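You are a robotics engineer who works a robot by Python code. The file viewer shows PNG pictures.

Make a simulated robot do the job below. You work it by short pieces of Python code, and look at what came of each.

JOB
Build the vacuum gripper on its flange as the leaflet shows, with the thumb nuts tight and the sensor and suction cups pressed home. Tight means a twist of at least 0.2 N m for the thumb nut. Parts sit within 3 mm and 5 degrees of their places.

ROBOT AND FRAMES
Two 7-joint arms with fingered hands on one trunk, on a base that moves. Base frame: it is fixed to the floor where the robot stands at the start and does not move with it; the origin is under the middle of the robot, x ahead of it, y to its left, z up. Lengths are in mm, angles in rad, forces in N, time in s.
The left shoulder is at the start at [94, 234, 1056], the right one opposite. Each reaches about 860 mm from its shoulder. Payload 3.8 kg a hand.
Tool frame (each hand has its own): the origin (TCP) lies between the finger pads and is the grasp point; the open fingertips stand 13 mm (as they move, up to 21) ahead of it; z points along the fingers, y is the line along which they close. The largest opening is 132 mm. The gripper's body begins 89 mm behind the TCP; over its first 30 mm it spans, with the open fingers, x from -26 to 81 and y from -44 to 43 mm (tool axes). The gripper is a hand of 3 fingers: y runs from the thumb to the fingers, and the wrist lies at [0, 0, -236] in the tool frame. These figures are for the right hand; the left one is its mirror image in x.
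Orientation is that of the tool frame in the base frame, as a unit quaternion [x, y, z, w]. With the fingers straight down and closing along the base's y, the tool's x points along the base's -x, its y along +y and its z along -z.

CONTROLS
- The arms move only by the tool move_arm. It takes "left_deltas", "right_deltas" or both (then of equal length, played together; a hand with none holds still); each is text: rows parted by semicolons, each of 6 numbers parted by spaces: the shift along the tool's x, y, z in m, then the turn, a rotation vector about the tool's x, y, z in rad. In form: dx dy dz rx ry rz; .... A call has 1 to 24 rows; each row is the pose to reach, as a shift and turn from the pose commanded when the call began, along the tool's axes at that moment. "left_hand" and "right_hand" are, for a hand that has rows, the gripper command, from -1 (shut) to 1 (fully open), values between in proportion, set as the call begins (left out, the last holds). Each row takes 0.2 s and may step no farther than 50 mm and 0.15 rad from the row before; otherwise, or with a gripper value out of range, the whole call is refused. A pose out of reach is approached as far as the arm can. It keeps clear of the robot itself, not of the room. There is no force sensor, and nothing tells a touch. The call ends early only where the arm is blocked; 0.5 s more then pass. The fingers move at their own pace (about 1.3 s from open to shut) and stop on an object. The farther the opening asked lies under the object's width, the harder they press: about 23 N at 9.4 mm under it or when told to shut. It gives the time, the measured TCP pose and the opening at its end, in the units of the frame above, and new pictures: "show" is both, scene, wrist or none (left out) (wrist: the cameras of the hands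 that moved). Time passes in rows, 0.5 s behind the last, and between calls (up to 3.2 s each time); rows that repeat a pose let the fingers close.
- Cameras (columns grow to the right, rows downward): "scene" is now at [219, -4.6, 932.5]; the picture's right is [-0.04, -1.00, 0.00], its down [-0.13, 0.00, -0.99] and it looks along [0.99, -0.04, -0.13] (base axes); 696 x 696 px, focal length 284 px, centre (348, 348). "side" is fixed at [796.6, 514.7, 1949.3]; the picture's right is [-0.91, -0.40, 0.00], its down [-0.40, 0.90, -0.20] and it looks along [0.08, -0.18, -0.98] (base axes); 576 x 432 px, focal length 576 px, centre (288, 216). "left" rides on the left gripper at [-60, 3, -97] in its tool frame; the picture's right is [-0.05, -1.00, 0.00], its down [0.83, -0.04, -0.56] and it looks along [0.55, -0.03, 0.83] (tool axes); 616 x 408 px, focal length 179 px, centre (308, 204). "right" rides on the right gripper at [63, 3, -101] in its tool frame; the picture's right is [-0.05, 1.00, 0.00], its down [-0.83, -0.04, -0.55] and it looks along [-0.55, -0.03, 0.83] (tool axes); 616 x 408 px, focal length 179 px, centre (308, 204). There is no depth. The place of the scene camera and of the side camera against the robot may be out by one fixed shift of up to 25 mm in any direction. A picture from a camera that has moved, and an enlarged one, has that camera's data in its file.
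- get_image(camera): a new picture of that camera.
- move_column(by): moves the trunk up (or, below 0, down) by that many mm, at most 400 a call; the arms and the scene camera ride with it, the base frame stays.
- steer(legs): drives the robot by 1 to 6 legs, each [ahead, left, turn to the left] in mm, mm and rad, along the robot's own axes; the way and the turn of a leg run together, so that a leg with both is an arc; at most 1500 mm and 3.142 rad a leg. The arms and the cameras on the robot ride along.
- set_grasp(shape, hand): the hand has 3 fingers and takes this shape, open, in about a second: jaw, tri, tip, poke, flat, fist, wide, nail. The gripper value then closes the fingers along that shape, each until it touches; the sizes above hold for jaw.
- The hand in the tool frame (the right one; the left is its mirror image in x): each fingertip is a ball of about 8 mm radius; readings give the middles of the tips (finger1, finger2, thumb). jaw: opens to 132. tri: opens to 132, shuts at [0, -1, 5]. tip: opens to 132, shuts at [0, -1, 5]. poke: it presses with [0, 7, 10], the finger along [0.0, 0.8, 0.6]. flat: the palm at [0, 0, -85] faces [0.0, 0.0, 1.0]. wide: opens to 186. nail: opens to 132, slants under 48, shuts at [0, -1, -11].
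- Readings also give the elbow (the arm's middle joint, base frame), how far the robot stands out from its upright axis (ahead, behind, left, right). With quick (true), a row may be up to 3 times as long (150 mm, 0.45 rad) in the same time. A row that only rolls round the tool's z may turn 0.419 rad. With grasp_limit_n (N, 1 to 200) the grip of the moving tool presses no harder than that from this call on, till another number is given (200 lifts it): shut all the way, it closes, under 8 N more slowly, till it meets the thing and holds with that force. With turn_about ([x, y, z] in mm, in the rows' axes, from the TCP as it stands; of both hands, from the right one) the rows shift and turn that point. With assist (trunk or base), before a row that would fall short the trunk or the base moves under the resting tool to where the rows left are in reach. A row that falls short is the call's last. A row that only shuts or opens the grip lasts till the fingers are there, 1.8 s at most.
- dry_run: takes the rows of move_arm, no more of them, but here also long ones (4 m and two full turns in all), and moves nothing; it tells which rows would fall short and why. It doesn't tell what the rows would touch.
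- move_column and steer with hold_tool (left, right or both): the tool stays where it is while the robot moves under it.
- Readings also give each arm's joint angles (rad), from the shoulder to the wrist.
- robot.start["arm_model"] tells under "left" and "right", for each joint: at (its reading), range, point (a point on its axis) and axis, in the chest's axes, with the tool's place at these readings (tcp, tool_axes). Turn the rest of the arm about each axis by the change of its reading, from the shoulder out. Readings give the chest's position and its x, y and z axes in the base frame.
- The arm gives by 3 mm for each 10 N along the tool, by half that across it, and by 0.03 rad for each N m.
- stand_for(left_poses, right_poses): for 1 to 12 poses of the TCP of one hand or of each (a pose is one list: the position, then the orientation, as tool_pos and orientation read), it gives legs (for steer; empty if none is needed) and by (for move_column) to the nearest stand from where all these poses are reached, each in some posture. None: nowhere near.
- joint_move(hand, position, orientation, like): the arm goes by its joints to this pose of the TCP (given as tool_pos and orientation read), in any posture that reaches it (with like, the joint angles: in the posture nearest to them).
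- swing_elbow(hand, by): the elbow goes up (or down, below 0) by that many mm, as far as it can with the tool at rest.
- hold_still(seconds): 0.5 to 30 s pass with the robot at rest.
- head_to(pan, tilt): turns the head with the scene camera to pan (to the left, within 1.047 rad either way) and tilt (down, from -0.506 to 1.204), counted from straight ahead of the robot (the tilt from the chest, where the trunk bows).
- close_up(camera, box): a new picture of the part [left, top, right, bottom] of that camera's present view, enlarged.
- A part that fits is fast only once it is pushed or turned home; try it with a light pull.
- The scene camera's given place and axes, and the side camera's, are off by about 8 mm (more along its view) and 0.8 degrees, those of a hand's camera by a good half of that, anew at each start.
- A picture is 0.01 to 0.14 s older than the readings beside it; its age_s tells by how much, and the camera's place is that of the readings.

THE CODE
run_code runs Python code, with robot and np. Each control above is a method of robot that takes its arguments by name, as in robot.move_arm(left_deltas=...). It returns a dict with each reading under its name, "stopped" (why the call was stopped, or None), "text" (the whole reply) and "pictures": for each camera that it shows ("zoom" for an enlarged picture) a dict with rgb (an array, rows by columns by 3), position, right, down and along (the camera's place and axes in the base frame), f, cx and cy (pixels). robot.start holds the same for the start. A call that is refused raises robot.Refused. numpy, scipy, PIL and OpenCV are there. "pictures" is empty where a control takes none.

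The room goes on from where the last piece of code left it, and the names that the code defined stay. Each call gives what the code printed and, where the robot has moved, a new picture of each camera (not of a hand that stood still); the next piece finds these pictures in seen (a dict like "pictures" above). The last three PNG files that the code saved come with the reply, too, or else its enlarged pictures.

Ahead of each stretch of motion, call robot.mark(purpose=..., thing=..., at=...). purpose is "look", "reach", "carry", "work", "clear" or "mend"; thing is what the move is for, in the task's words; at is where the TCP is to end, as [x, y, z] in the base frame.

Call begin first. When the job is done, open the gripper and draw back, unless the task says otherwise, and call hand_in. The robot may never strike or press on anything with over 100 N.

Request:
begin()

```text
The code runs in /workdir/runs/start0.
clock: 0.0
left_tool_pos: [414.8, 144.9, 1032.8]
left_orientation: [-0.001, 1.0, 0.0, 0.001]
left_opening: 131.7
left_shape: jaw
left_fingertips: [[-11.9, 74.2, 5.4], [12.0, 73.6, 4.8], [0.5, -75.0, 3.9]]
left_joint angles: [2.093, 1.115, -0.81, 1.958, -1.147, 2.011, -0.112]
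left_elbow: [360.2, 403.2, 1128.8]
right_tool_pos: [411.1, -154.9, 1109.7]
right_orientation: [0.001, 1.0, 0.001, 0.0]
right_opening: 132.0
right_shape: jaw
right_fingertips: [[11.9, 73.4, 5.2], [-12.2, 74.2, 4.7], [0.1, -76.2, 3.9]]
right_joint angles: [2.417, 1.196, -1.042, 1.796, 2.155, -2.011, -0.23]
right_elbow: [324.4, -403.2, 1202.8]
trunk travel left (down, up): [-350.0, 132.0]
robot x, y, heading: [-0.4, 3.2, -0.001]
stands out: [502.0, 280.0, 477.0, 477.0]
chest position: [46.7, -0.2, 1048.9]
chest axes: [[0.874, 0.0, -0.4859], [0.0, 1.0, 0.0], [0.4859, 0.0, 0.874]]
head pan, tilt: [-0.037, 0.131]
at 0 s; pictures: scene, right, left, side
```

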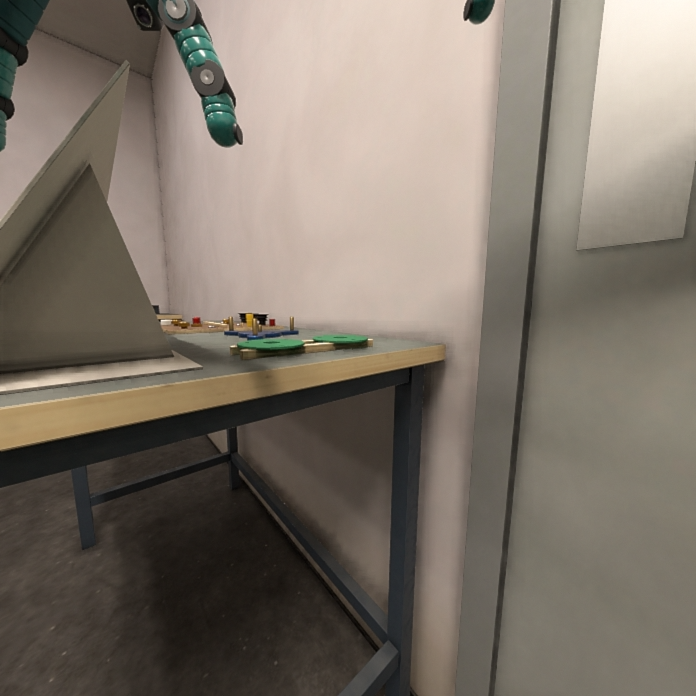

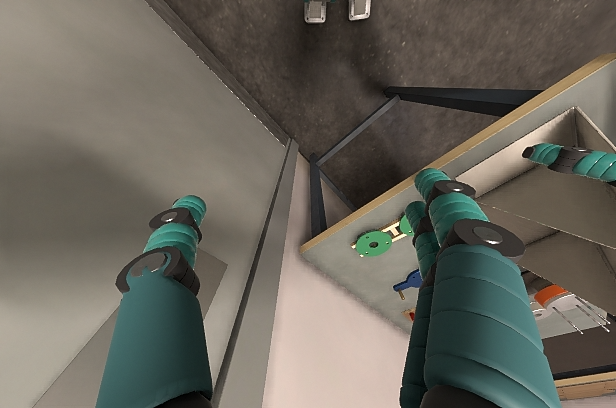

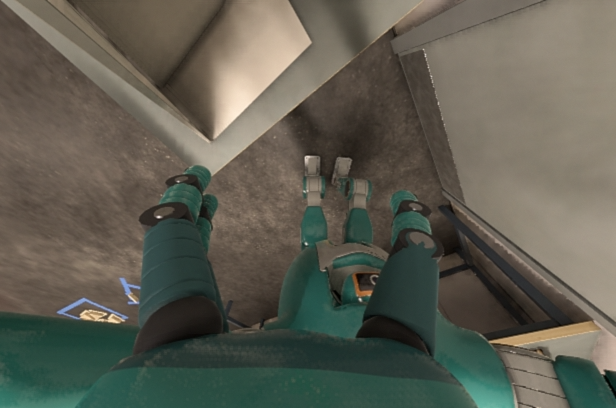

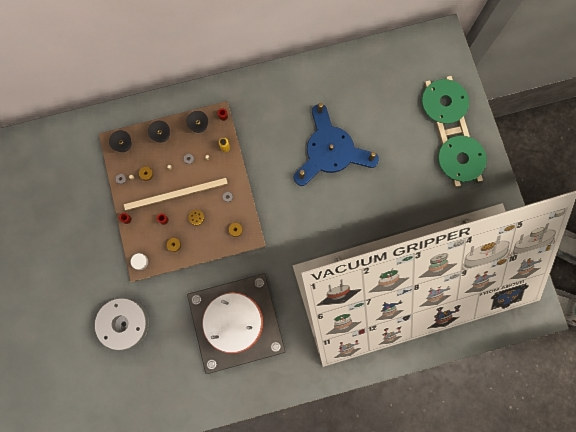

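```python
from PIL import Image
import cv2
print(robot.start.keys())
print(robot.start['arm_model'])
def cu(cam, box, name):
    r = robot.close_up(camera=cam, box=box)
    p = r['pictures']['zoom']
    Image.fromarray(p['rgb']).save(name)
    print(name, p['rgb'].shape, {k:p[k] for k in p if k!='rgb'})
    return p
z1=cu('side',[290,190,576,375],'a.png')
z2=cu('side',[90,90,275,290],'b.png')
z3=cu('side',[80,260,300,385],'c.png')
```

```text
dict_keys(['stopped', 'text', 'clock', 'left_tool_pos', 'left_orientation', 'left_opening', 'left_shape', 'left_fingertips', 'left_joint angles', 'left_elbow', 'right_tool_pos', 'right_orientation', 'right_opening', 'right_shape', 'right_fingertips', 'right_joint angles', 'right_elbow', 'trunk travel left (down, up)', 'robot x, y, heading', 'stands out', 'chest position', 'chest axes', 'head pan, tilt', 'pictures', 'arm_model'])
{'left': {'at': [2.09195, 1.11614, -0.81001, 1.95843, -1.14581, 2.00992, -0.11118], 'range': [[-1.15192, 2.96706], [-0.40143, 2.56563], [-2.56563, 2.56563], [0.03491, 2.51327], [-2.86234, 2.86234], [-2.00713, 2.00713], [-3.00197, 3.00197]], 'point': [[20.0, 173.9, 0.0], [37.7, 233.9, 29.2], [95.2, 291.4, 81.5], [232.6, 404.2, 223.6], [238.9, 326.7, 286.1], [214.8, 144.7, 371.2], [241.5, 144.7, 323.2]], 'axis': [[0.0, -0.9553, -0.2955], [-0.4979, -0.2563, 0.8285], [-0.5941, -0.5951, -0.5412], [0.7962, -0.3395, -0.5008], [0.1188, 0.8993, -0.4208], [0.8687, 0.1111, 0.4827], [-0.4857, 0.0005, 0.8741]], 'slides': [False, False, False, False, False, False, False], 'tcp': [329.6, 144.6, 164.7], 'tool_axes': [[-0.8741, -0.0002, -0.4857], [0.0001, 1.0, -0.0005], [0.4857, -0.0005, -0.8741]]}, 'right': {'at': [2.41658, 1.19538, -1.04249, 1.79647, 2.15566, -2.0101, -0.23108], 'range': [[-1.15192, 2.96706], [-0.40143, 2.56563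], [-2.56563, 2.56563], [0.03491, 2.51327], [-2.86234, 2.86234], [-2.00713, 2.00713], [-3.00197, 3.00197]], 'point': [[20.0, -173.9, 0.0], [33.5, -232.4, 34.1], [73.6, -291.1, 99.6], [169.3, -405.6, 271.6], [179.3, -334.2, 340.5], [174.3, -156.0, 436.3], [201.0, -156.0, 388.3]], 'axis': [[0.0, -0.9553, 0.2955], [0.7485, -0.196, -0.6335], [0.4146, -0.6073, 0.6778], [-0.9073, -0.2188, 0.359], [-0.0248, 0.8803, 0.4738], [0.8508, -0.2302, 0.4723], [0.4856, 0.0011, -0.8742]], 'slides': [False, False, False, False, False, False, False], 'tcp': [289.1, -155.8, 229.7], 'tool_axes': [[-0.8742, 0.0013, -0.4856], [0.0006, 1.0, 0.0016], [0.4856, 0.0011, -0.8742]]}}
a.png (432, 576, 3) {'position': array([ 796.6,  514.7, 1949.3]), 'right': array([-0.9149, -0.4037,  0.    ]), 'down': array([-0.3958,  0.897 , -0.1968]), 'along': array([ 0.0794, -0.18  , -0.9804]), 'f': 1160.6, 'cx': -4.0, 'cy': 82.1, 'age_s': 0.043}
b.png (432, 576, 3) {'position': array([ 796.6,  514.7, 1949.3]), 'right': array([-0.9149, -0.4037,  0.    ]), 'down': array([-0.3958,  0.897 , -0.1968]), 'along': array([ 0.0794, -0.18  , -0.9804]), 'f': 1244.8, 'cx': 515.9, 'cy': 272.2, 'age_s': 0.043}
c.png (432, 576, 3) {'position': array([ 796.6,  514.7, 1949.3]), 'right': array([-0.9149, -0.4037,  0.    ]), 'down': array([-0.3958,  0.897 , -0.1968]), 'along': array([ 0.0794, -0.18  , -0.9804]), 'f': 1508.8, 'cx': 544.6, 'cy': -62.8, 'age_s': 0.043}
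at 0 s; pictures: a.png, b.png, c.png
```

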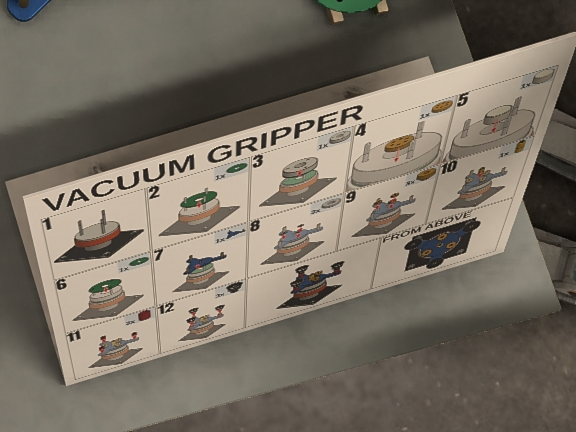

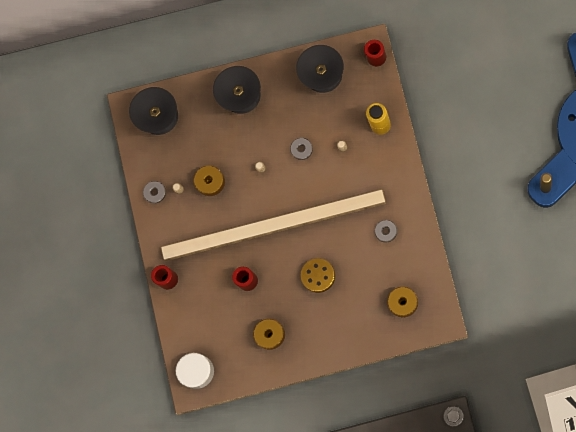

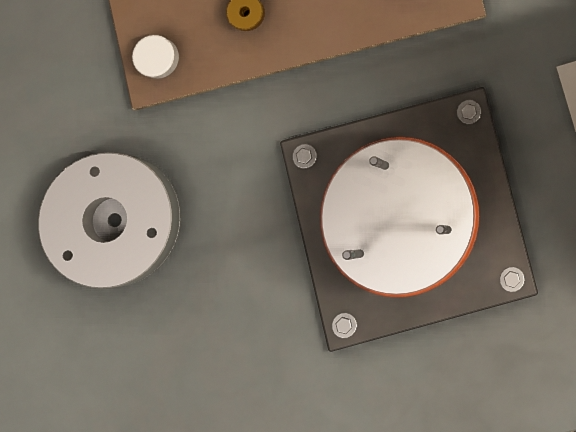

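```python
z=cu('side',[305,262,401,334],'a.png')
z=cu('side',[400,228,496,300],'b.png')
z=cu('side',[480,205,576,277],'c.png')
```

```text
a.png (432, 576, 3) {'position': array([ 796.6,  514.7, 1949.3]), 'right': array([-0.9149, -0.4037,  0.    ]), 'down': array([-0.3958,  0.897 , -0.1968]), 'along': array([ 0.0794, -0.18  , -0.9804]), 'f': 3457.8, 'cx': -102.0, 'cy': -276.0, 'age_s': 0.043}
b.png (432, 576, 3) {'position': array([ 796.6,  514.7, 1949.3]), 'right': array([-0.9149, -0.4037,  0.    ]), 'down': array([-0.3958,  0.897 , -0.1968]), 'along': array([ 0.0794, -0.18  , -0.9804]), 'f': 3457.8, 'cx': -672.0, 'cy': -72.0, 'age_s': 0.043}
c.png (432, 576, 3) {'position': array([ 796.6,  514.7, 1949.3]), 'right': array([-0.9149, -0.4037,  0.    ]), 'down': array([-0.3958,  0.897 , -0.1968]), 'along': array([ 0.0794, -0.18  , -0.9804]), 'f': 3457.8, 'cx': -1152.0, 'cy': 66.0, 'age_s': 0.043}
at 0 s; pictures: a.png, b.png, c.png
```

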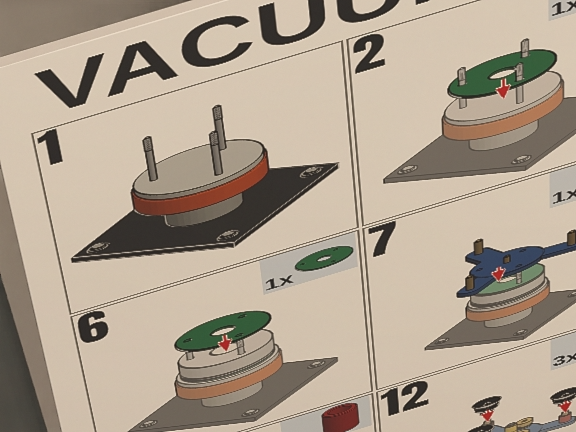

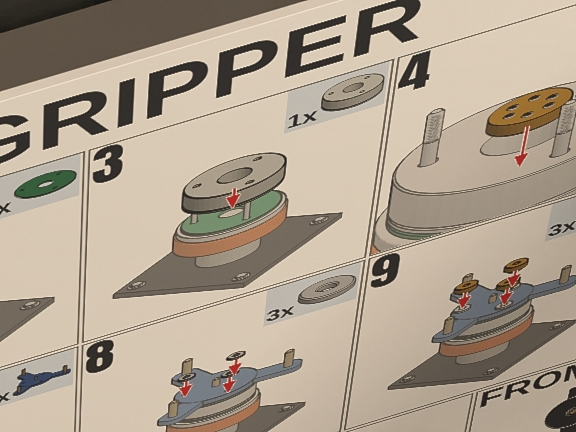

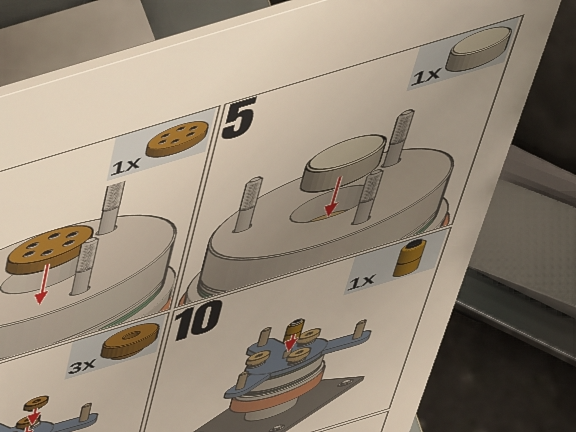

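```python
z=cu('side',[315,300,411,372],'a.png')
z=cu('side',[400,270,496,342],'b.png')
z=cu('side',[465,250,561,322],'c.png')
```

```text
a.png (432, 576, 3) {'position': array([ 796.6,  514.7, 1949.3]), 'right': array([-0.9149, -0.4037,  0.    ]), 'down': array([-0.3958,  0.897 , -0.1968]), 'along': array([ 0.0794, -0.18  , -0.9804]), 'f': 3457.8, 'cx': -162.0, 'cy': -504.0, 'age_s': 0.043}
b.png (432, 576, 3) {'position': array([ 796.6,  514.7, 1949.3]), 'right': array([-0.9149, -0.4037,  0.    ]), 'down': array([-0.3958,  0.897 , -0.1968]), 'along': array([ 0.0794, -0.18  , -0.9804]), 'f': 3457.8, 'cx': -672.0, 'cy': -324.0, 'age_s': 0.043}
c.png (432, 576, 3) {'position': array([ 796.6,  514.7, 1949.3]), 'right': array([-0.9149, -0.4037,  0.    ]), 'down': array([-0.3958,  0.897 , -0.1968]), 'along': array([ 0.0794, -0.18  , -0.9804]), 'f': 3457.8, 'cx': -1062.0, 'cy': -204.0, 'age_s': 0.043}
at 0 s; pictures: a.png, b.png, c.png
```

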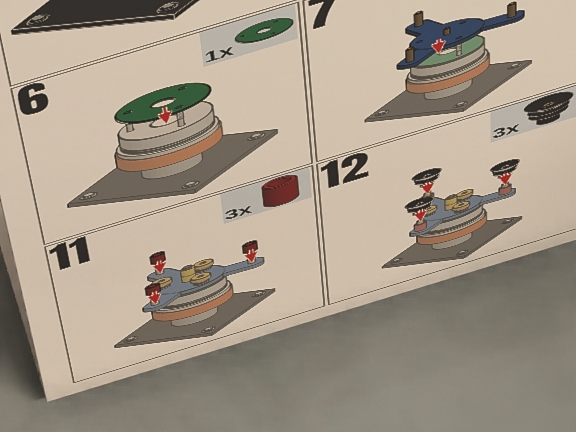

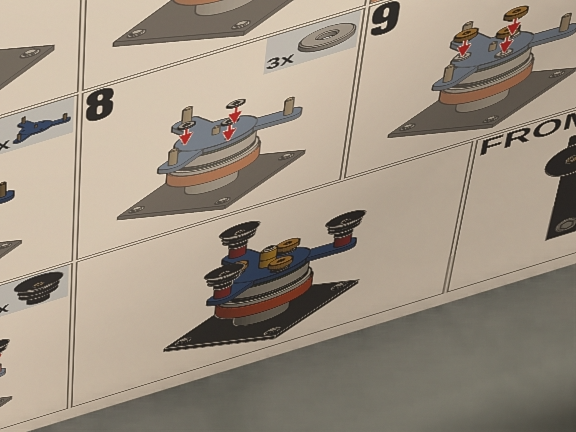

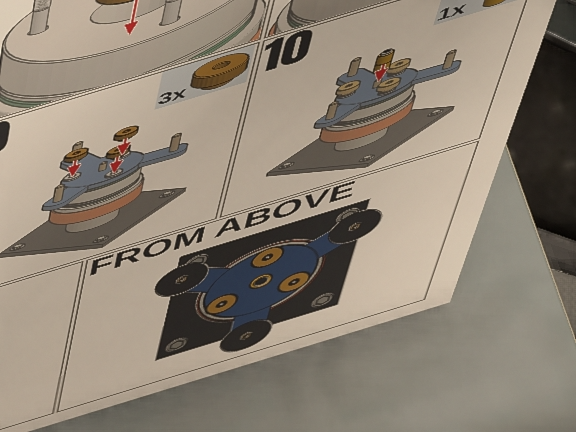

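```python
z=cu('side',[285,95,389,191],'a.png')
z=cu('side',[400,70,520,190],'b.png')
z=cu('scene',[140,290,400,380],'c.png')
```

```text
a.png (432, 576, 3) {'position': array([ 796.6,  514.7, 1949.3]), 'right': array([-0.9149, -0.4037,  0.    ]), 'down': array([-0.3958,  0.897 , -0.1968]), 'along': array([ 0.0794, -0.18  , -0.9804]), 'f': 2593.3, 'cx': 67.5, 'cy': 544.5, 'age_s': 0.043}
b.png (432, 576, 3) {'position': array([ 796.6,  514.7, 1949.3]), 'right': array([-0.9149, -0.4037,  0.    ]), 'down': array([-0.3958,  0.897 , -0.1968]), 'along': array([ 0.0794, -0.18  , -0.9804]), 'f': 2074.7, 'cx': -331.2, 'cy': 525.6, 'age_s': 0.043}
c.png (696, 696, 3) {'position': array([219. ,  -4.6, 932.5]), 'right': array([-0.0363, -0.9993,  0.    ]), 'down': array([-0.1298,  0.0047, -0.9915]), 'along': array([ 0.9909, -0.036 , -0.1299]), 'f': 760.9, 'cx': 556.8, 'cy': 382.8, 'age_s': 0.033}
at 0 s; pictures: a.png, b.png, c.png
```

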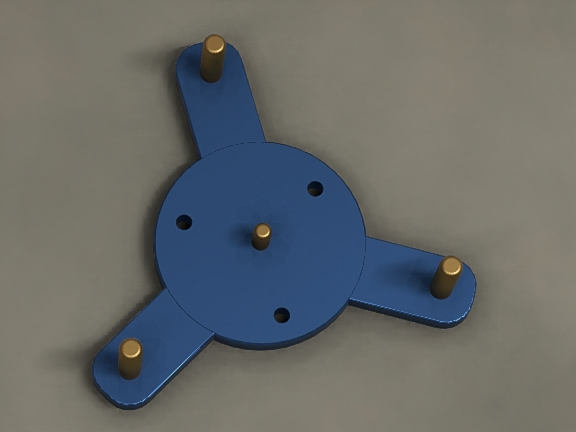

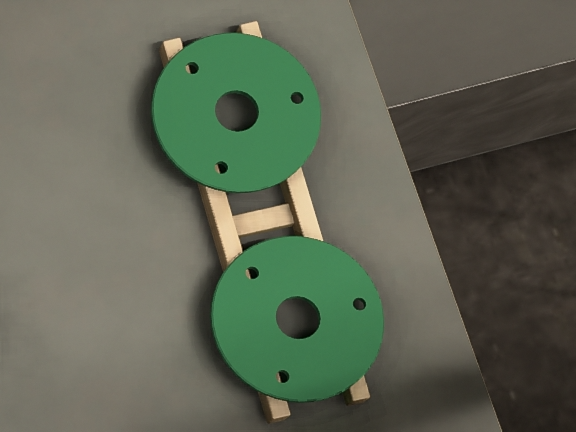

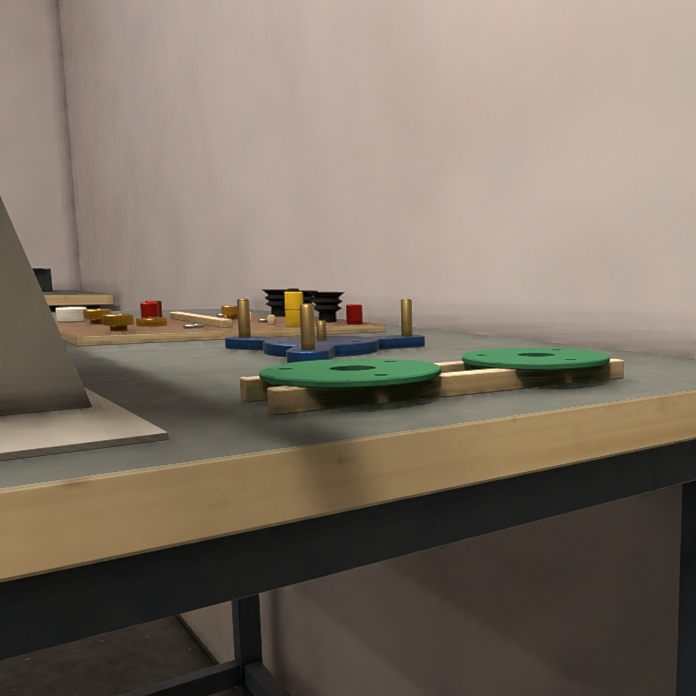

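```python
from scipy.spatial.transform import Rotation as Rot
def ray(p,u,v):
    d=np.array(p['along'])+np.array(p['right'])*(u-p['cx'])/p['f']+np.array(p['down'])*(v-p['cy'])/p['f']
    return np.array(p['position'],float), d/np.linalg.norm(d)
def onz(p,u,v,z):
    o,d=ray(p,u,v); return o+d*(z-o[2])/d[2]
def proj(p,X):
    X=np.array(X,float)-np.array(p['position']); w=X@np.array(p['along'])
    return np.stack([p['cx']+p['f']*(X@np.array(p['right']))/w, p['cy']+p['f']*(X@np.array(p['down']))/w],-1)
def tri(*obs):
    A=np.zeros((3,3));b=np.zeros(3);rs=[]
    for p,u,v in obs:
        o,d=ray(p,u,v);M=np.eye(3)-np.outer(d,d);A+=M;b+=M@o;rs.append((o,M))
    X=np.linalg.solve(A,b)
    return X,[round(float(np.linalg.norm(M@(X-o))),1) for o,M in rs]
np.set_printoptions(precision=2,suppress=True,linewidth=150)
S0=robot.start['pictures']
side=S0['side'];sc0=S0['scene'];r0=S0['right'];l0=S0['left']
zg=cu('side',[400,70,520,190],'a.png')
zs=cu('scene',[140,290,400,380],'c.png')
zp=cu('side',[285,95,389,191],'a.png')
print(tri((zg,236,111),(zs,536,354)), tri((zg,297,317),(zs,350,368)))
print(tri((zp,214,43),(zs,406,299)),tri((zp,450,264),(zs,307,304)),tri((zp,131,347),(zs,243,299)))
print(tri((zg,236,111),(r0,373,243)))
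print(tri((side,455,14),(sc0,445,345)),tri((side,455,14),(r0,301,247)))
print(tri((side,568,330),(l0,210,178)))
```

```text
a.png (432, 576, 3) {'position': array([ 796.6,  514.7, 1949.3]), 'right': array([-0.91, -0.4 ,  0.  ]), 'down': array([-0.4,  0.9, -0.2]), 'along': array([ 0.08, -0.18, -0.98]), 'f': 2074.7, 'cx': -331.2, 'cy': 525.6, 'age_s': 0.043}
c.png (696, 696, 3) {'position': array([219. ,  -4.6, 932.5]), 'right': array([-0.04, -1.  ,  0.  ]), 'down': array([-0.13,  0.  , -0.99]), 'along': array([ 0.99, -0.04, -0.13]), 'f': 760.9, 'cx': 556.8, 'cy': 382.8, 'age_s': 0.033}
a.png (432, 576, 3) {'position': array([ 796.6,  514.7, 1949.3]), 'right': array([-0.91, -0.4 ,  0.  ]), 'down': array([-0.4,  0.9, -0.2]), 'along': array([ 0.08, -0.18, -0.98]), 'f': 2593.3, 'cx': 67.5, 'cy': 544.5, 'age_s': 0.043}
(array([693.46, -11.15, 889.7 ]), [2.6, 2.6]) (array([621.69,  86.  , 889.55]), [4.0, 4.0])
(array([910.37, 104.56, 918.84]), [1.2, 1.2]) (array([782.36, 154.97, 918.09]), [2.1, 2.1]) (array([889.05, 240.63, 919.3 ]), [1.4, 1.4])
(array([690.9 ,  -9.56, 890.64]), [4.6, 4.6])
(array([ 741.45, -207.27,  869.79]), [1.9, 1.9]) (array([ 735.92, -202.34,  859.64]), [12.5, 12.5])
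(array([330.32, 303.35, 858.8 ]), [7.4, 7.4])
at 0 s; pictures: c.png, a.png
```

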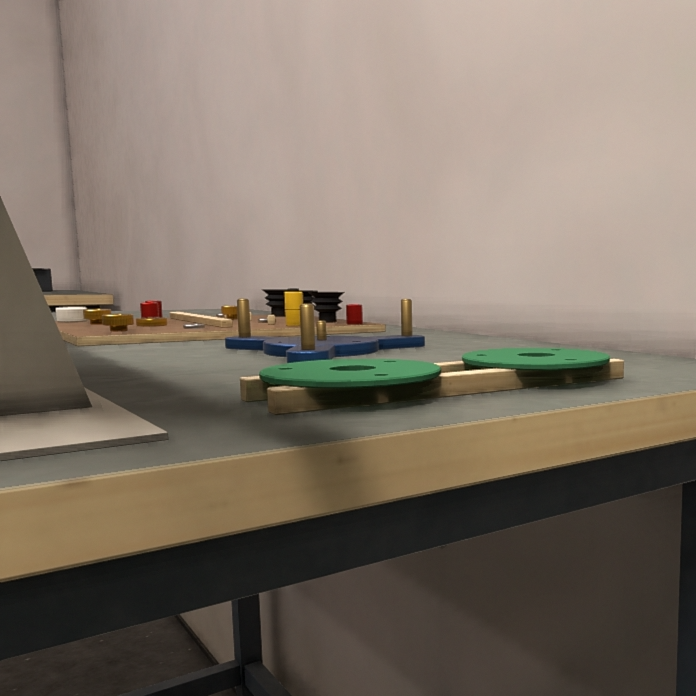

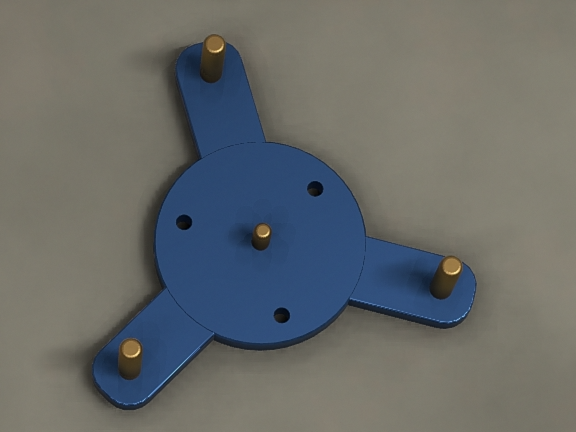

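```python
ZT=875
pts={'corner_far':(455,14,ZT),'corner_near':(568,330,ZT),'front_edge':(160,431,ZT),'back_edge':(0,127,ZT),
'flange':(232,322,ZT+50),'body':(119,324,ZT+20),'board1':(100,132,ZT+8),'board2':(228,101,ZT+8),'board3':(266,246,ZT+8),'board4':(131,281,ZT+8),
'plate':(331,149,ZT+10),'g1':(445,101,890),'g2':(463,158,890),'leafBL':(323,366,ZT+5),'leafBR':(541,301,ZT+5)}
P={}
for k,(u,v,z) in pts.items():
    P[k]=onz(side,u,v,z);print(k,P[k])
d=P['front_edge']-P['corner_near'];print(np.degrees(np.arctan2(d[1],d[0])))
d=P['back_edge']-P['corner_far'];print(np.degrees(np.arctan2(d[1],d[0])))
d=P['corner_far']-P['corner_near'];print(np.degrees(np.arctan2(d[1],d[0])),np.linalg.norm(d))
print(tri((side,302,271),(sc0,126,61)),tri((side,575,193),(sc0,126,61)))
for c in ['scene','left','right']:
    Image.fromarray(S0[c]['rgb']).resize((S0[c]['rgb'].shape[1]*2,S0[c]['rgb'].shape[0]*2),Image.LANCZOS).save(c+'.png')
```

```text
corner_far [ 741.22 -205.96  875.  ]
corner_near [329.28 305.28 875.  ]
front_edge [934.17 763.76 875.  ]
back_edge [1472.54  382.64  875.  ]
flange [892.83 539.1  925.  ]
body [1080.07  625.06  895.  ]
board1 [1284.59  314.09  883.  ]
board2 [1083.97  155.58  883.  ]
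board3 [897.48 387.8  883.  ]
board4 [1098.65  547.83  883.  ]
plate [860.12 165.23 885.  ]
g1 [694.33 -13.16 890.  ]
g2 [621.72  81.47 890.  ]
leafBL [714.52 544.71 880.  ]
leafBR [393.4  276.43 880.  ]
37.16035483494375
38.828316862352594
-51.13959639318887 656.5473817958933
(array([ 824.41,  426.35, 1400.32]), [35.3, 35.3]) (array([ 497.  ,  171.41, 1142.86]), [2.4, 2.4])
at 0 s; pictures: scene.png, left.png, right.png
```

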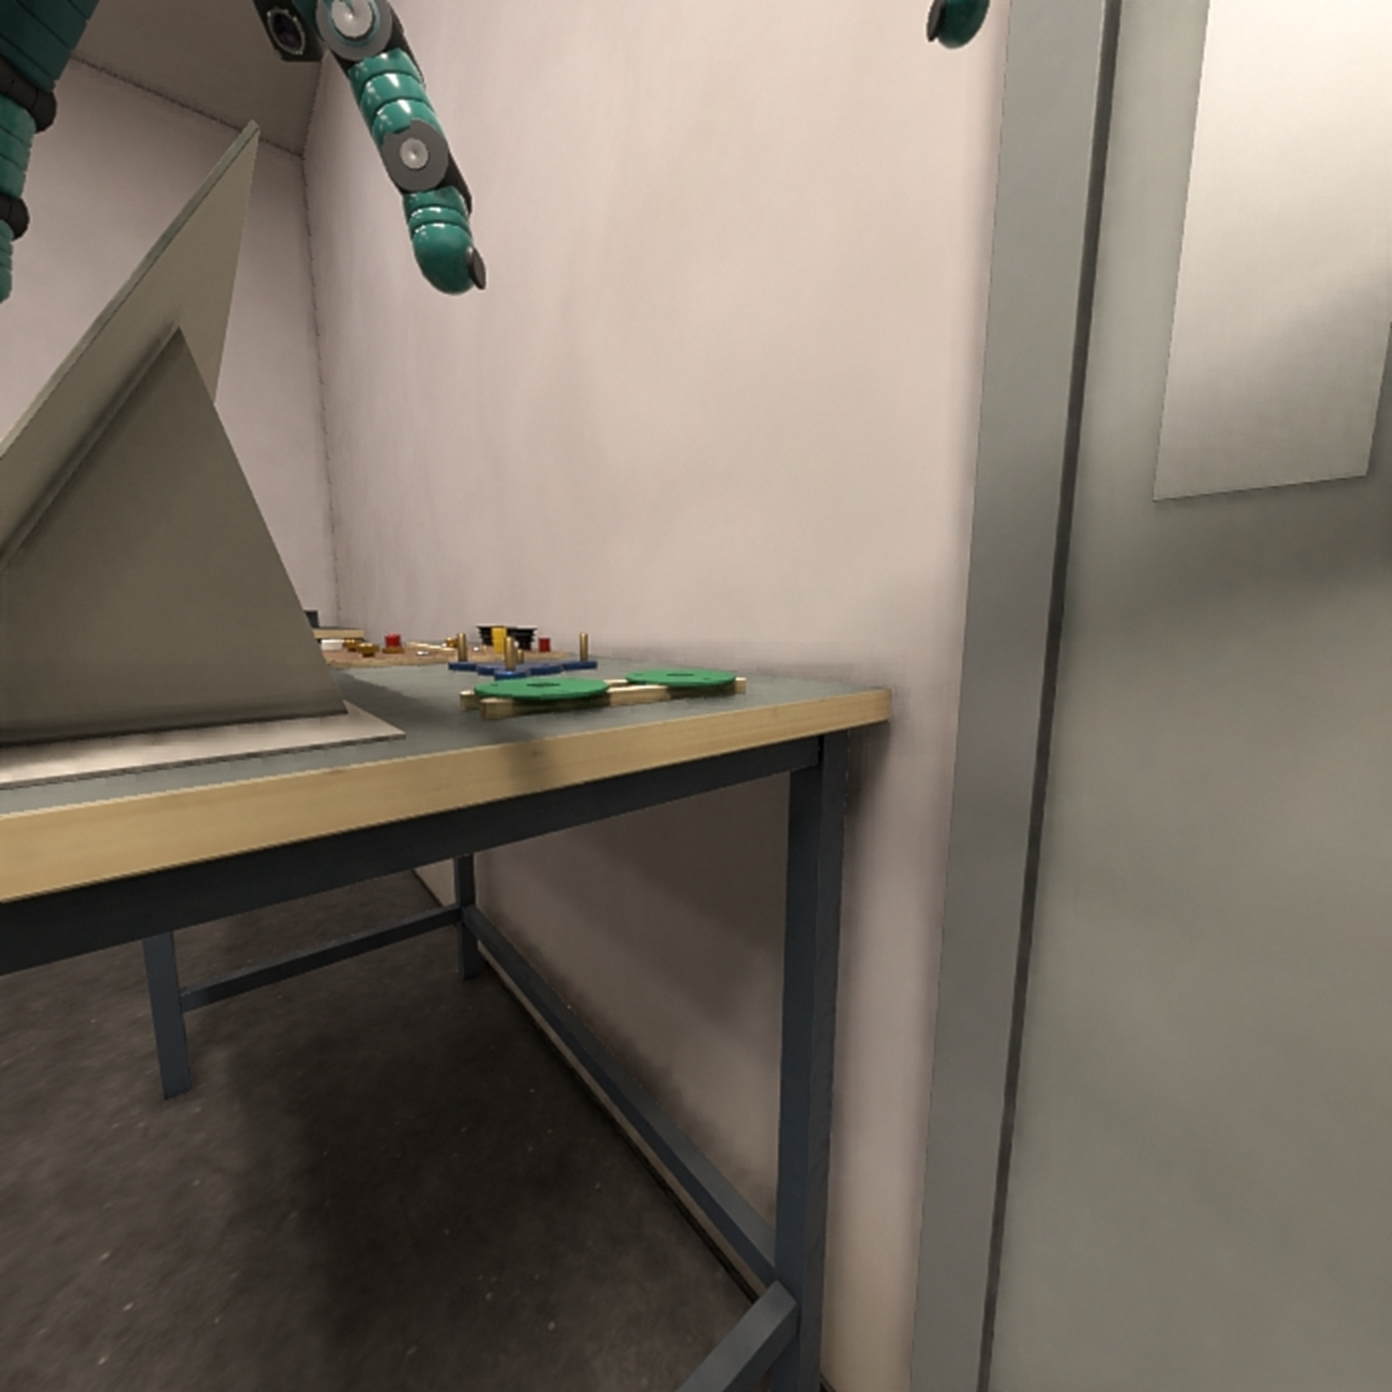

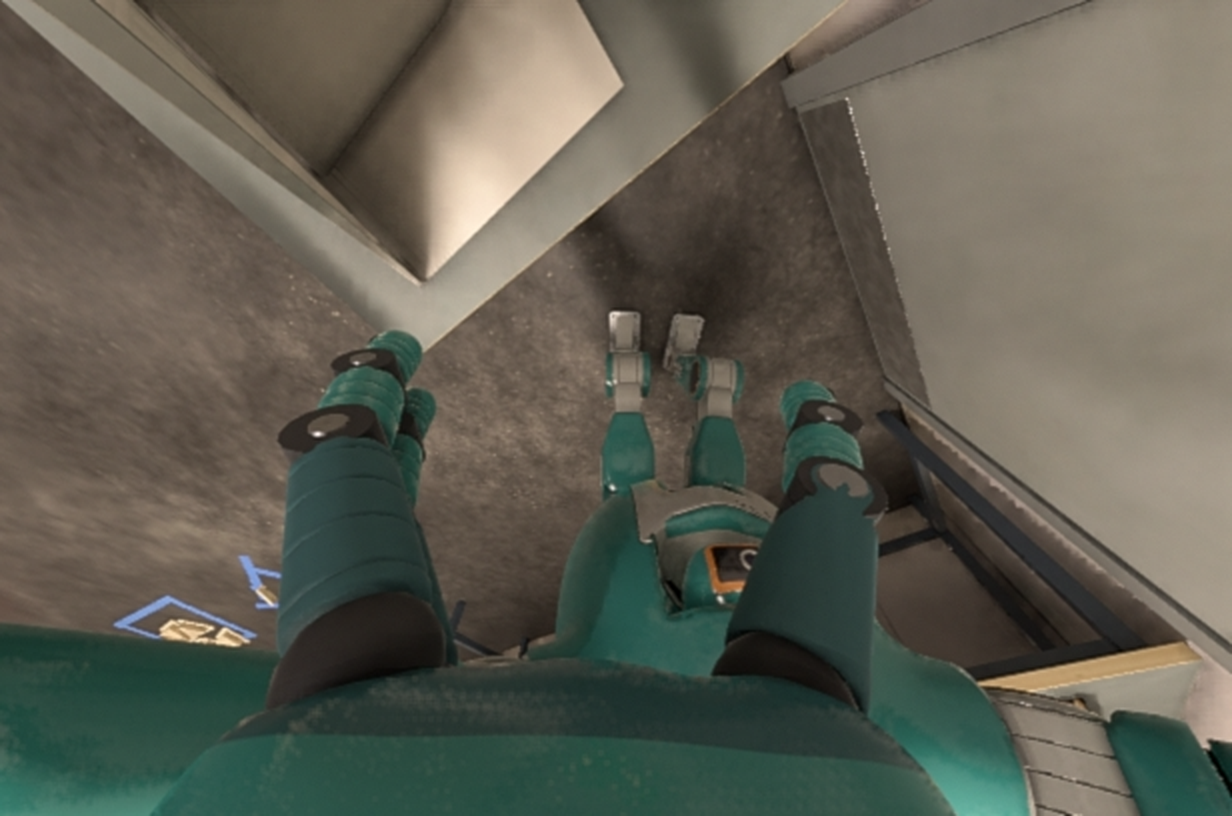

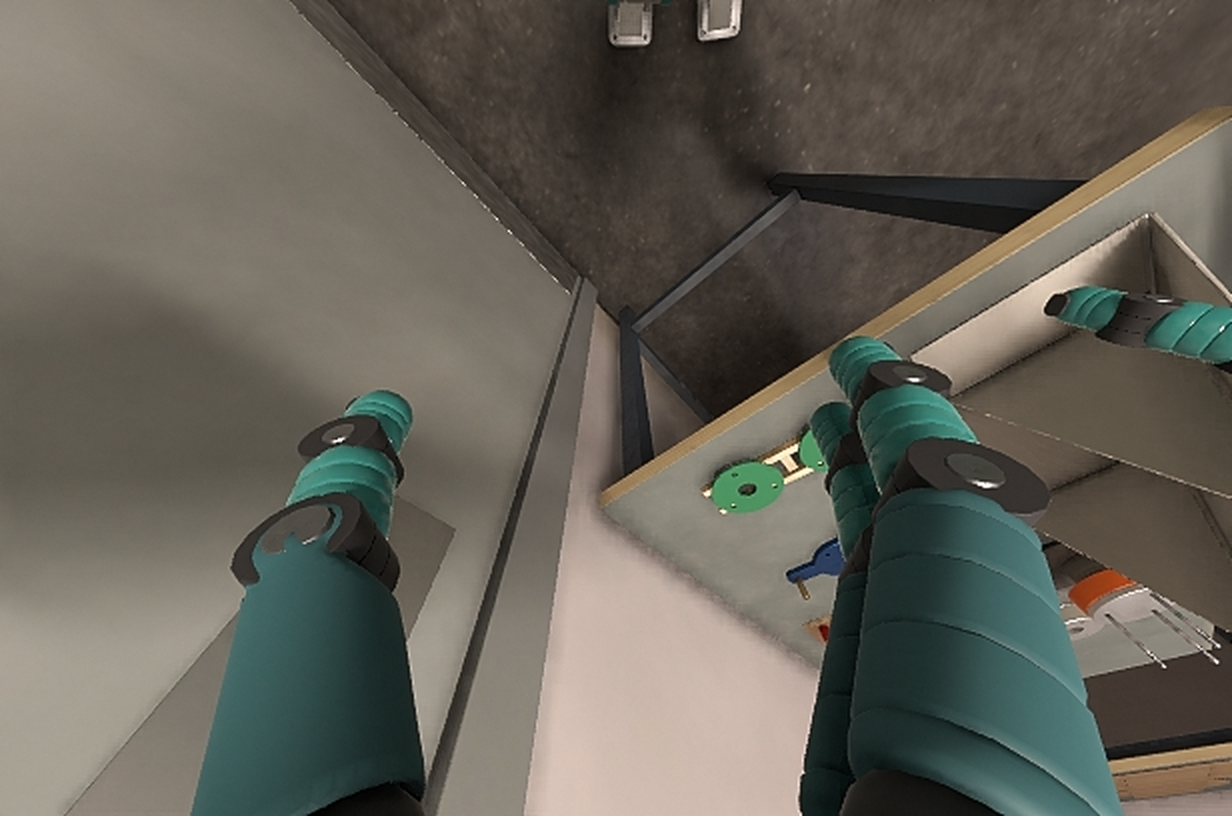

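```python
th=np.radians(38.5)
A=np.array([np.cos(th),np.sin(th),0]);B=np.array([np.sin(th),-np.cos(th),0]);O=np.array([329.,305,0])
def T(a,b,z): return O+A*a+B*b+np.array([0,0,z])
def ab(X): X=np.array(X)-O; return np.array([X@A,X@B,X[2]])
def Rdown(yaw):
    # fingers down; yaw=0: tool y along base y, tool x along -x
    return Rot.from_euler('z',yaw)*Rot.from_quat([0,1,0,0])
def pose(X,R): return [float(x) for x in X]+[float(q) for q in R.as_quat()]
HF=th-np.pi/2
def sf(l=None,r=None):
    kw={}
    if l: kw['left_poses']=l
    if r: kw['right_poses']=r
    try: res=robot.stand_for(**kw)
    except robot.Refused as e: print('ref',e);return
    print(res['text'])
    return res
for k in P: print(k,ab(P[k]))
r=sf(r=[pose(P['g1'],Rdown(0))])
print(r.keys())
r=sf(l=[pose(P['g2'],Rdown(0))])
r=sf(l=[pose(P['g2'],Rdown(0))],r=[pose(P['g1'],Rdown(0))])
r=sf(r=[pose(P['plate'],Rdown(0))])
r=sf(l=[pose(P['plate'],Rdown(0))])
r=sf(l=[pose(T(587,168,990),Rdown(HF)),pose(T(720,555,900),Rdown(HF))])
r=sf(r=[pose(T(587,168,990),Rdown(HF)),pose(T(720,555,900),Rdown(HF))])
```

```text
corner_far [  4.53 656.49 875.  ]
corner_near [  0.4   -0.05 875.  ]
front_edge [759.19  17.7  875.  ]
back_edge [943.28 651.11 875.  ]
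flange [586.98 167.78 925.  ]
body [787.04 217.07 895.  ]
board1 [753.51 587.75 883.  ]
board2 [497.83 586.92 883.  ]
board3 [496.44 289.09 883.  ]
board4 [753.5  289.08 883.  ]
plate [328.65 440.02 885.  ]
g1 [ 87.85 476.42 890.  ]
g2 [ 89.93 357.16 890.  ]
leafBL [450.94  52.39 880.  ]
leafBR [ 32.61  62.45 880.  ]
legs: [[150.0, 75.0, 0.0]]
by: 0.0
dict_keys(['stopped', 'text', 'legs', 'by', 'pictures'])
legs: [[75.0, 0.0, 0.0]]
by: 0.0
legs: [[150.0, 75.0, 0.0]]
by: 0.0
legs: [[150.0, 75.0, 0.0], [0.0, 0.0, 1.047]]
by: 0.0
legs: [[300.0, -75.0, 0.0]]
by: 0.0
legs: [[825.0, 825.0, 0.0], [0.0, 0.0, -1.571]]
by: 100.0
legs: [[900.0, 975.0, 0.0], [0.0, 0.0, 0.262]]
by: 100.0
at 0 s; pictures: scene, side
```

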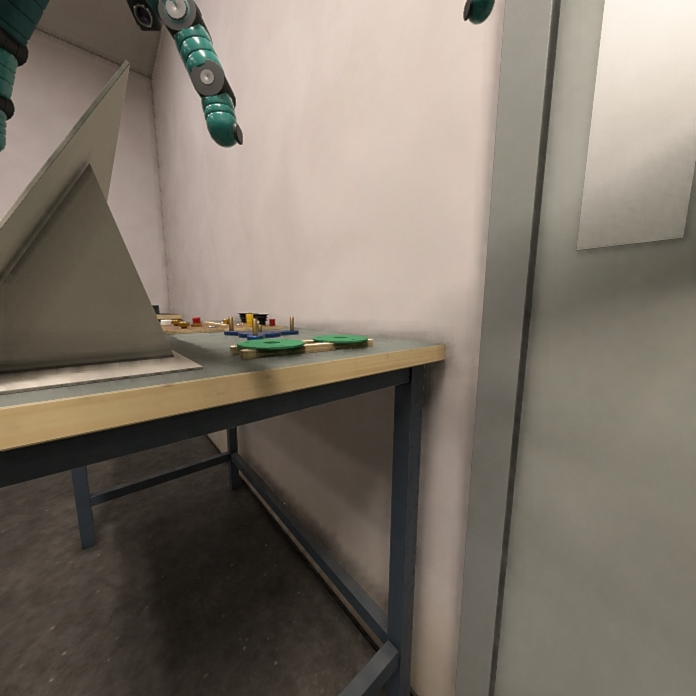

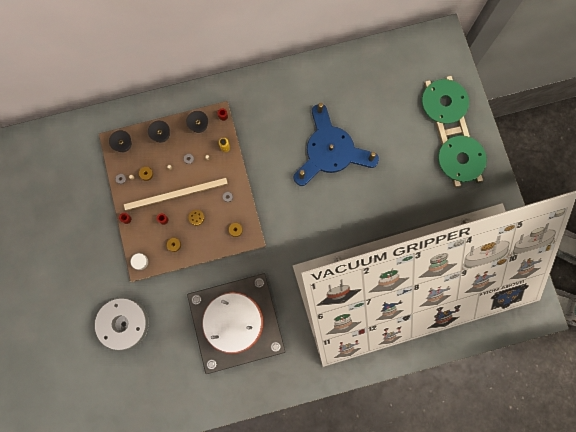

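```python
def ortho(p,z,a0,a1,b0,b1,res):
    aa,bb=np.meshgrid(np.arange(a1,a0,-res),np.arange(b1,b0,-res))
    X=O+aa[...,None]*A+bb[...,None]*B; X[...,2]=z
    w=(X-np.array(p['position']))@np.array(p['along'])
    uv=proj(p,X).astype(np.float32); uv[w<=1]=-10
    return cv2.remap(p['rgb'],uv[...,0],uv[...,1],cv2.INTER_CUBIC)
ims=[ortho(S0[c],0,-2000,2000,-3000,1000,6) for c in ['left','right','scene']]
for im in ims:
    for g in range(-2000,2001,500):
        cv2.line(im,(int((2000-g)/6),0),(int((2000-g)/6),700),(255,255,0) if g==0 else (120,120,0),1)
    for g in range(-3000,1001,500):
        cv2.line(im,(0,int((1000-g)/6)),(700,int((1000-g)/6)),(255,255,0) if g==0 else (120,120,0),1)
Image.fromarray(np.hstack(ims)).save('a.png')
z=cu('left',[0,240,260,408],'b.png')
z=cu('right',[500,250,616,350],'c.png')
```

```text
b.png (408, 616, 3) {'position': array([ 475.8,  147. , 1129.5]), 'right': array([ 0.05, -1.  ,  0.  ]), 'down': array([-0.83, -0.04,  0.56]), 'along': array([-0.55, -0.03, -0.83]), 'f': 423.7, 'cx': 729.7, 'cy': -75.3, 'age_s': 0.031}
c.png (408, 616, 3) {'position': array([ 348.1, -152.7, 1209.8]), 'right': array([0.05, 1.  , 0.  ]), 'down': array([ 0.83, -0.05,  0.55]), 'along': array([ 0.55, -0.03, -0.83]), 'f': 729.6, 'cx': -640.6, 'cy': -187.7, 'age_s': 0.028}
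at 0 s; pictures: b.png, c.png
```

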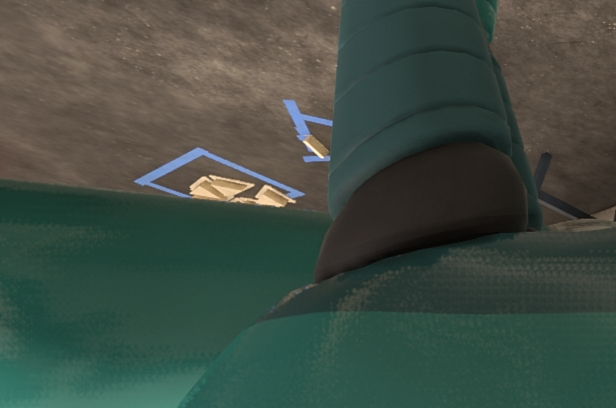

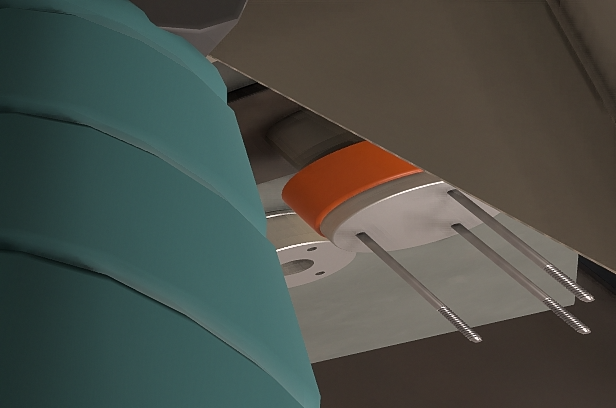

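View /workdir/runs/start0/a.png

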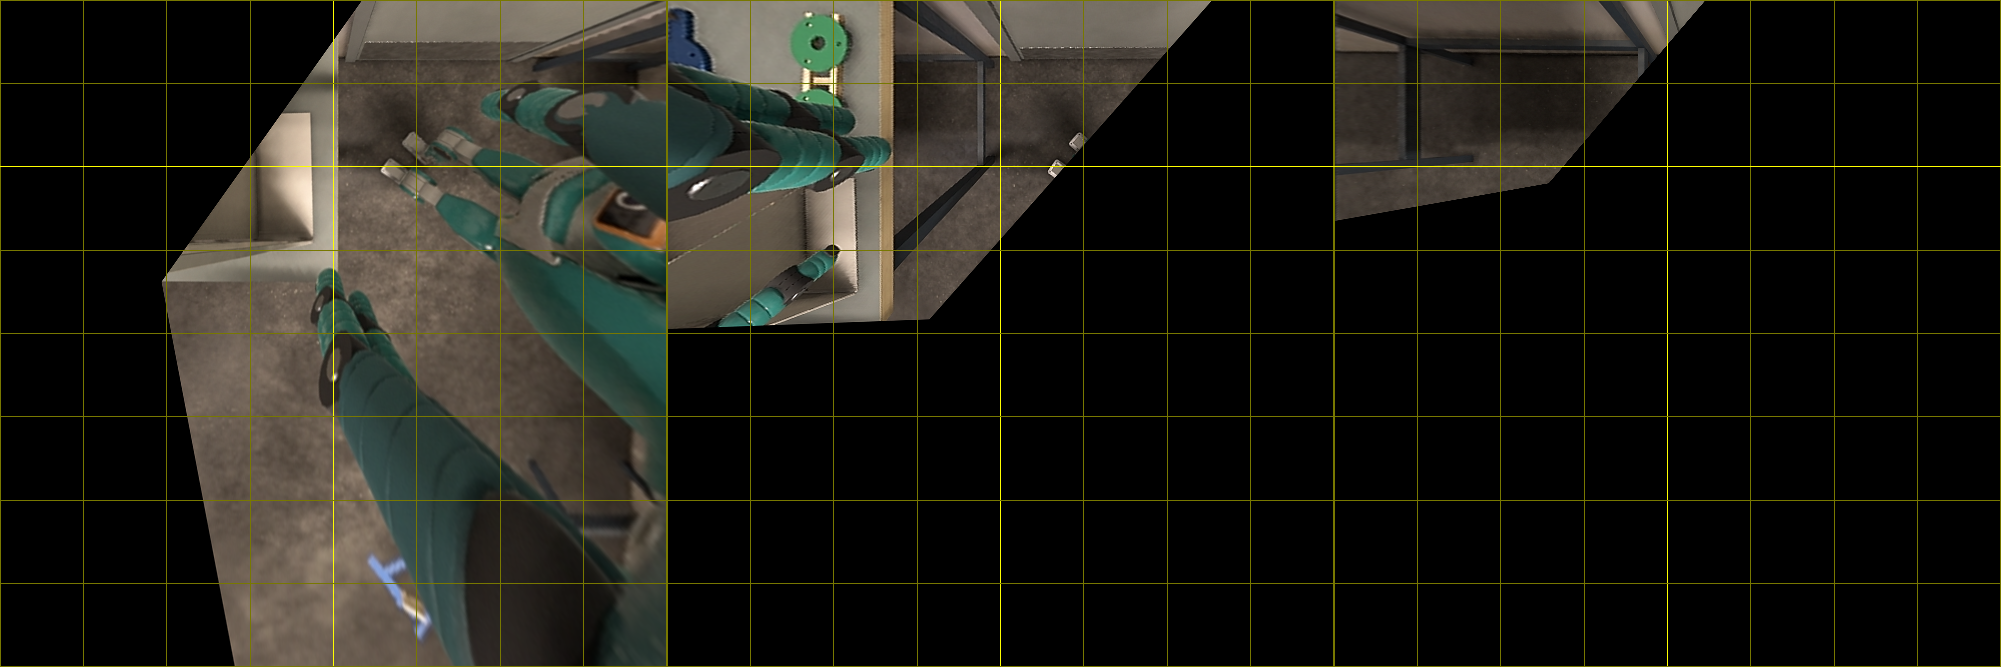

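```python
robot.mark(purpose="reach",thing="gaskets",at=[415,145,1160])
r=robot.move_column(by=130)
print(r['text'])
last=r
```

```text
clock: 2.2
left_tool_pos: [416.8, 145.4, 1159.7]
left_orientation: [0.0, 1.0, 0.0, -0.001]
left_opening: 131.7
left_shape: jaw
left_fingertips: [[-11.9, 74.2, 5.4], [12.0, 73.6, 4.8], [0.5, -75.0, 3.9]]
left_joint angles: [1.705, 0.951, -0.853, 1.737, -1.297, 1.998, -0.321]
left_elbow: [302.6, 388.9, 1267.4]
right_tool_pos: [414.5, -155.4, 1236.5]
right_orientation: [0.001, 1.0, 0.002, -0.002]
right_opening: 132.0
right_shape: jaw
right_fingertips: [[11.9, 73.4, 5.2], [-12.2, 74.2, 4.7], [0.1, -76.2, 3.9]]
right_joint angles: [1.967, 1.023, -1.025, 1.585, 2.007, -2.007, -0.421]
right_elbow: [281.2, -388.1, 1334.6]
trunk travel left (down, up): [-480.0, 2.0]
robot x, y, heading: [-0.3, 3.2, -0.001]
stands out: [504.0, 280.0, 463.0, 459.0]
chest position: [-14.1, -0.2, 1182.3]
chest axes: [[0.9906, 0.0, -0.1367], [0.0, 1.0, 0.0], [0.1367, 0.0, 0.9906]]
head pan, tilt: [-0.037, 0.131]
at 2 s; pictures: scene, right, left, side
```

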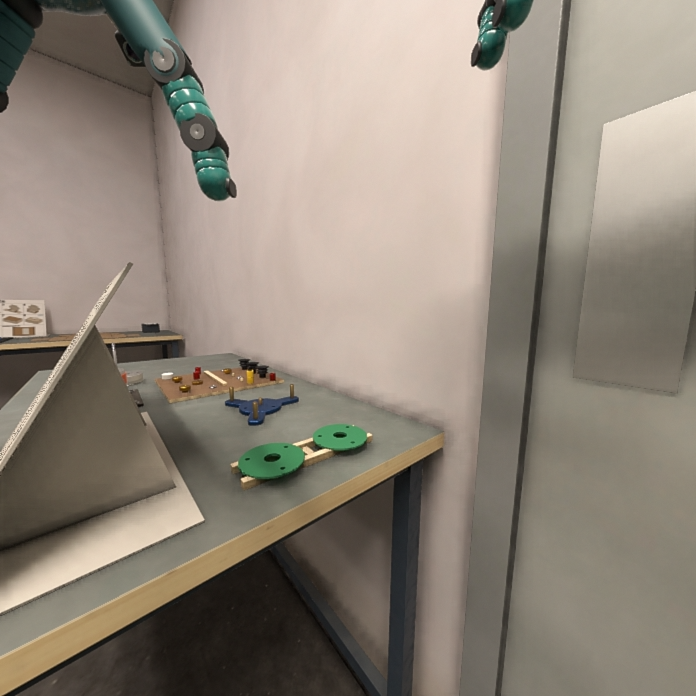

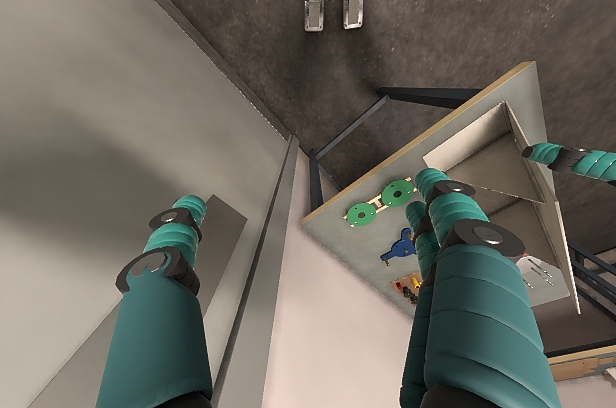

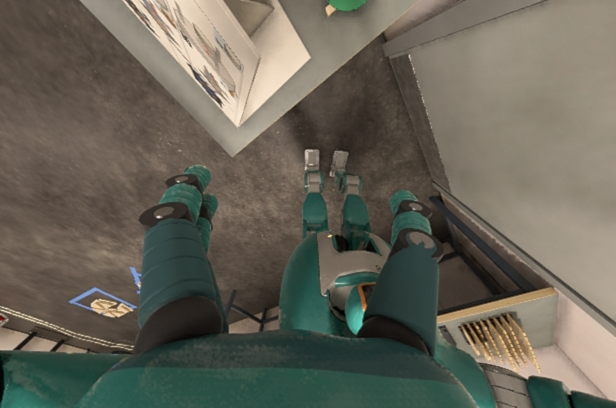

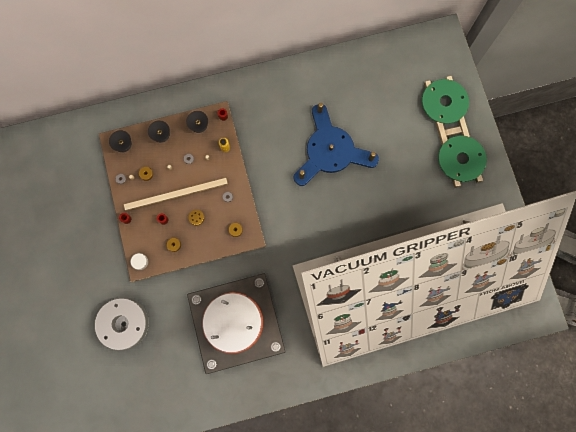

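```python
from scipy.optimize import least_squares
AM=robot.start['arm_model']
def fk_chest(h,q):
    m=AM[h];Rm=np.eye(3);t=np.zeros(3);pts=[]
    for i in range(7):
        p=np.array(m['point'][i]);ax=np.array(m['axis'][i]);ax=ax/np.linalg.norm(ax)
        pts.append(Rm@p+t)
        Ri=Rot.from_rotvec(ax*(q[i]-m['at'][i])).as_matrix()
        t=Rm@(p-Ri@p)+t;Rm=Rm@Ri
    return Rm@np.array(m['tcp'])+t, Rm@np.array(m['tool_axes']).T, np.array(pts)
def chest_of(r): return np.array(r['chest position']),np.array(r['chest axes']).T
def fk(h,q,ch):
    c,C=ch;p,Rm,pts=fk_chest(h,q);return c+C@p,C@Rm,pts@C.T+c
for h in ['left','right']:
    p,Rm,pts=fk(h,last[h+'_joint angles'],chest_of(last));print(p,last[h+'_tool_pos'],Rot.from_matrix(Rm).as_quat());print(pts)
CH0=chest_of(last)
def chest_at(a,b,head):
    Rz=Rot.from_euler('z',head).as_matrix()
    c0=np.array([-13.8,-3.4,1182.3])
    return T(a,b,0)+Rz@c0, Rz@CH0[1]
def ik(h,X,R,ch,q0,w=0.5):
    lo,hi=np.array(AM[h]['range']).T
    q0=np.clip(q0,lo+1e-3,hi-1e-3)
    def f(q):
        p,Rm,pts=fk(h,q,ch)
        return np.r_[p-X,300*Rot.from_matrix(Rm@R.as_matrix().T).as_rotvec(),w*(q-q0)]
    s=least_squares(f,q0,bounds=(lo,hi))
    p,Rm,pts=fk(h,s.x,ch)
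    return s.x,np.linalg.norm(s.fun[:6]),pts
sc1=seen['scene'];r1=seen['right'];l1=seen['left']
print({k:sc1[k] for k in sc1 if k!='rgb'})
print(ab(tri((side,575,193),(sc1,131,264))[0]), ab(tri((sc0,126,61),(sc1,131,264))[0]))
print(tri((r1,579,313),(side,302,271)))
z=cu('scene',[220,380,380,500],'a.png')
z=cu('right',[330,160,440,240],'b.png')
```

```text
[ 416.65  144.07 1161.27] [416.8, 145.4, 1159.7] [ 0.  1. -0. -0.]
[[   5.71  173.7  1179.57]
 [  28.77  235.9  1198.69]
 [ 108.02  288.78 1215.12]
 [ 305.59  389.19 1266.89]
 [ 359.12  319.15 1313.58]
 [ 417.38  144.5  1397.54]
 [ 417.22  144.43 1342.61]]
[ 413.56 -156.29 1237.31] [414.5, -155.4, 1236.5] [ 0.  1.  0. -0.]
[[   5.71 -174.1  1179.57]
 [  28.04 -234.78 1203.79]
 [ 100.52 -287.61 1239.82]
 [ 281.17 -386.79 1336.68]
 [ 338.97 -323.93 1388.18]
 [ 414.41 -156.71 1473.66]
 [ 414.23 -156.67 1418.73]]
{'position': array([ 237.3,   -4.7, 1096.1]), 'right': array([-0.04, -1.  ,  0.  ]), 'down': array([-0.13,  0.  , -0.99]), 'along': array([ 0.99, -0.04, -0.13]), 'f': 284.3, 'cx': 348.0, 'cy': 348.0, 'age_s': 0.026}
[  43.75  209.64 1135.48] [  36.14  206.08 1134.12]
(array([ 810.53,  431.59, 1139.28]), [2.2, 2.2])
a.png (696, 696, 3) {'position': array([ 237.3,   -4.7, 1096.1]), 'right': array([-0.04, -1.  ,  0.  ]), 'down': array([-0.13,  0.  , -0.99]), 'along': array([ 0.99, -0.04, -0.13]), 'f': 1236.5, 'cx': 556.8, 'cy': -52.2, 'age_s': 0.026}
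b.png (408, 616, 3) {'position': array([ 351.5, -152. , 1336.8]), 'right': array([0.05, 1.  , 0.  ]), 'down': array([ 0.83, -0.05,  0.55]), 'along': array([ 0.55, -0.03, -0.83]), 'f': 912.0, 'cx': -84.7, 'cy': 224.4, 'age_s': 0.054}
at 2 s; pictures: a.png, b.png
```

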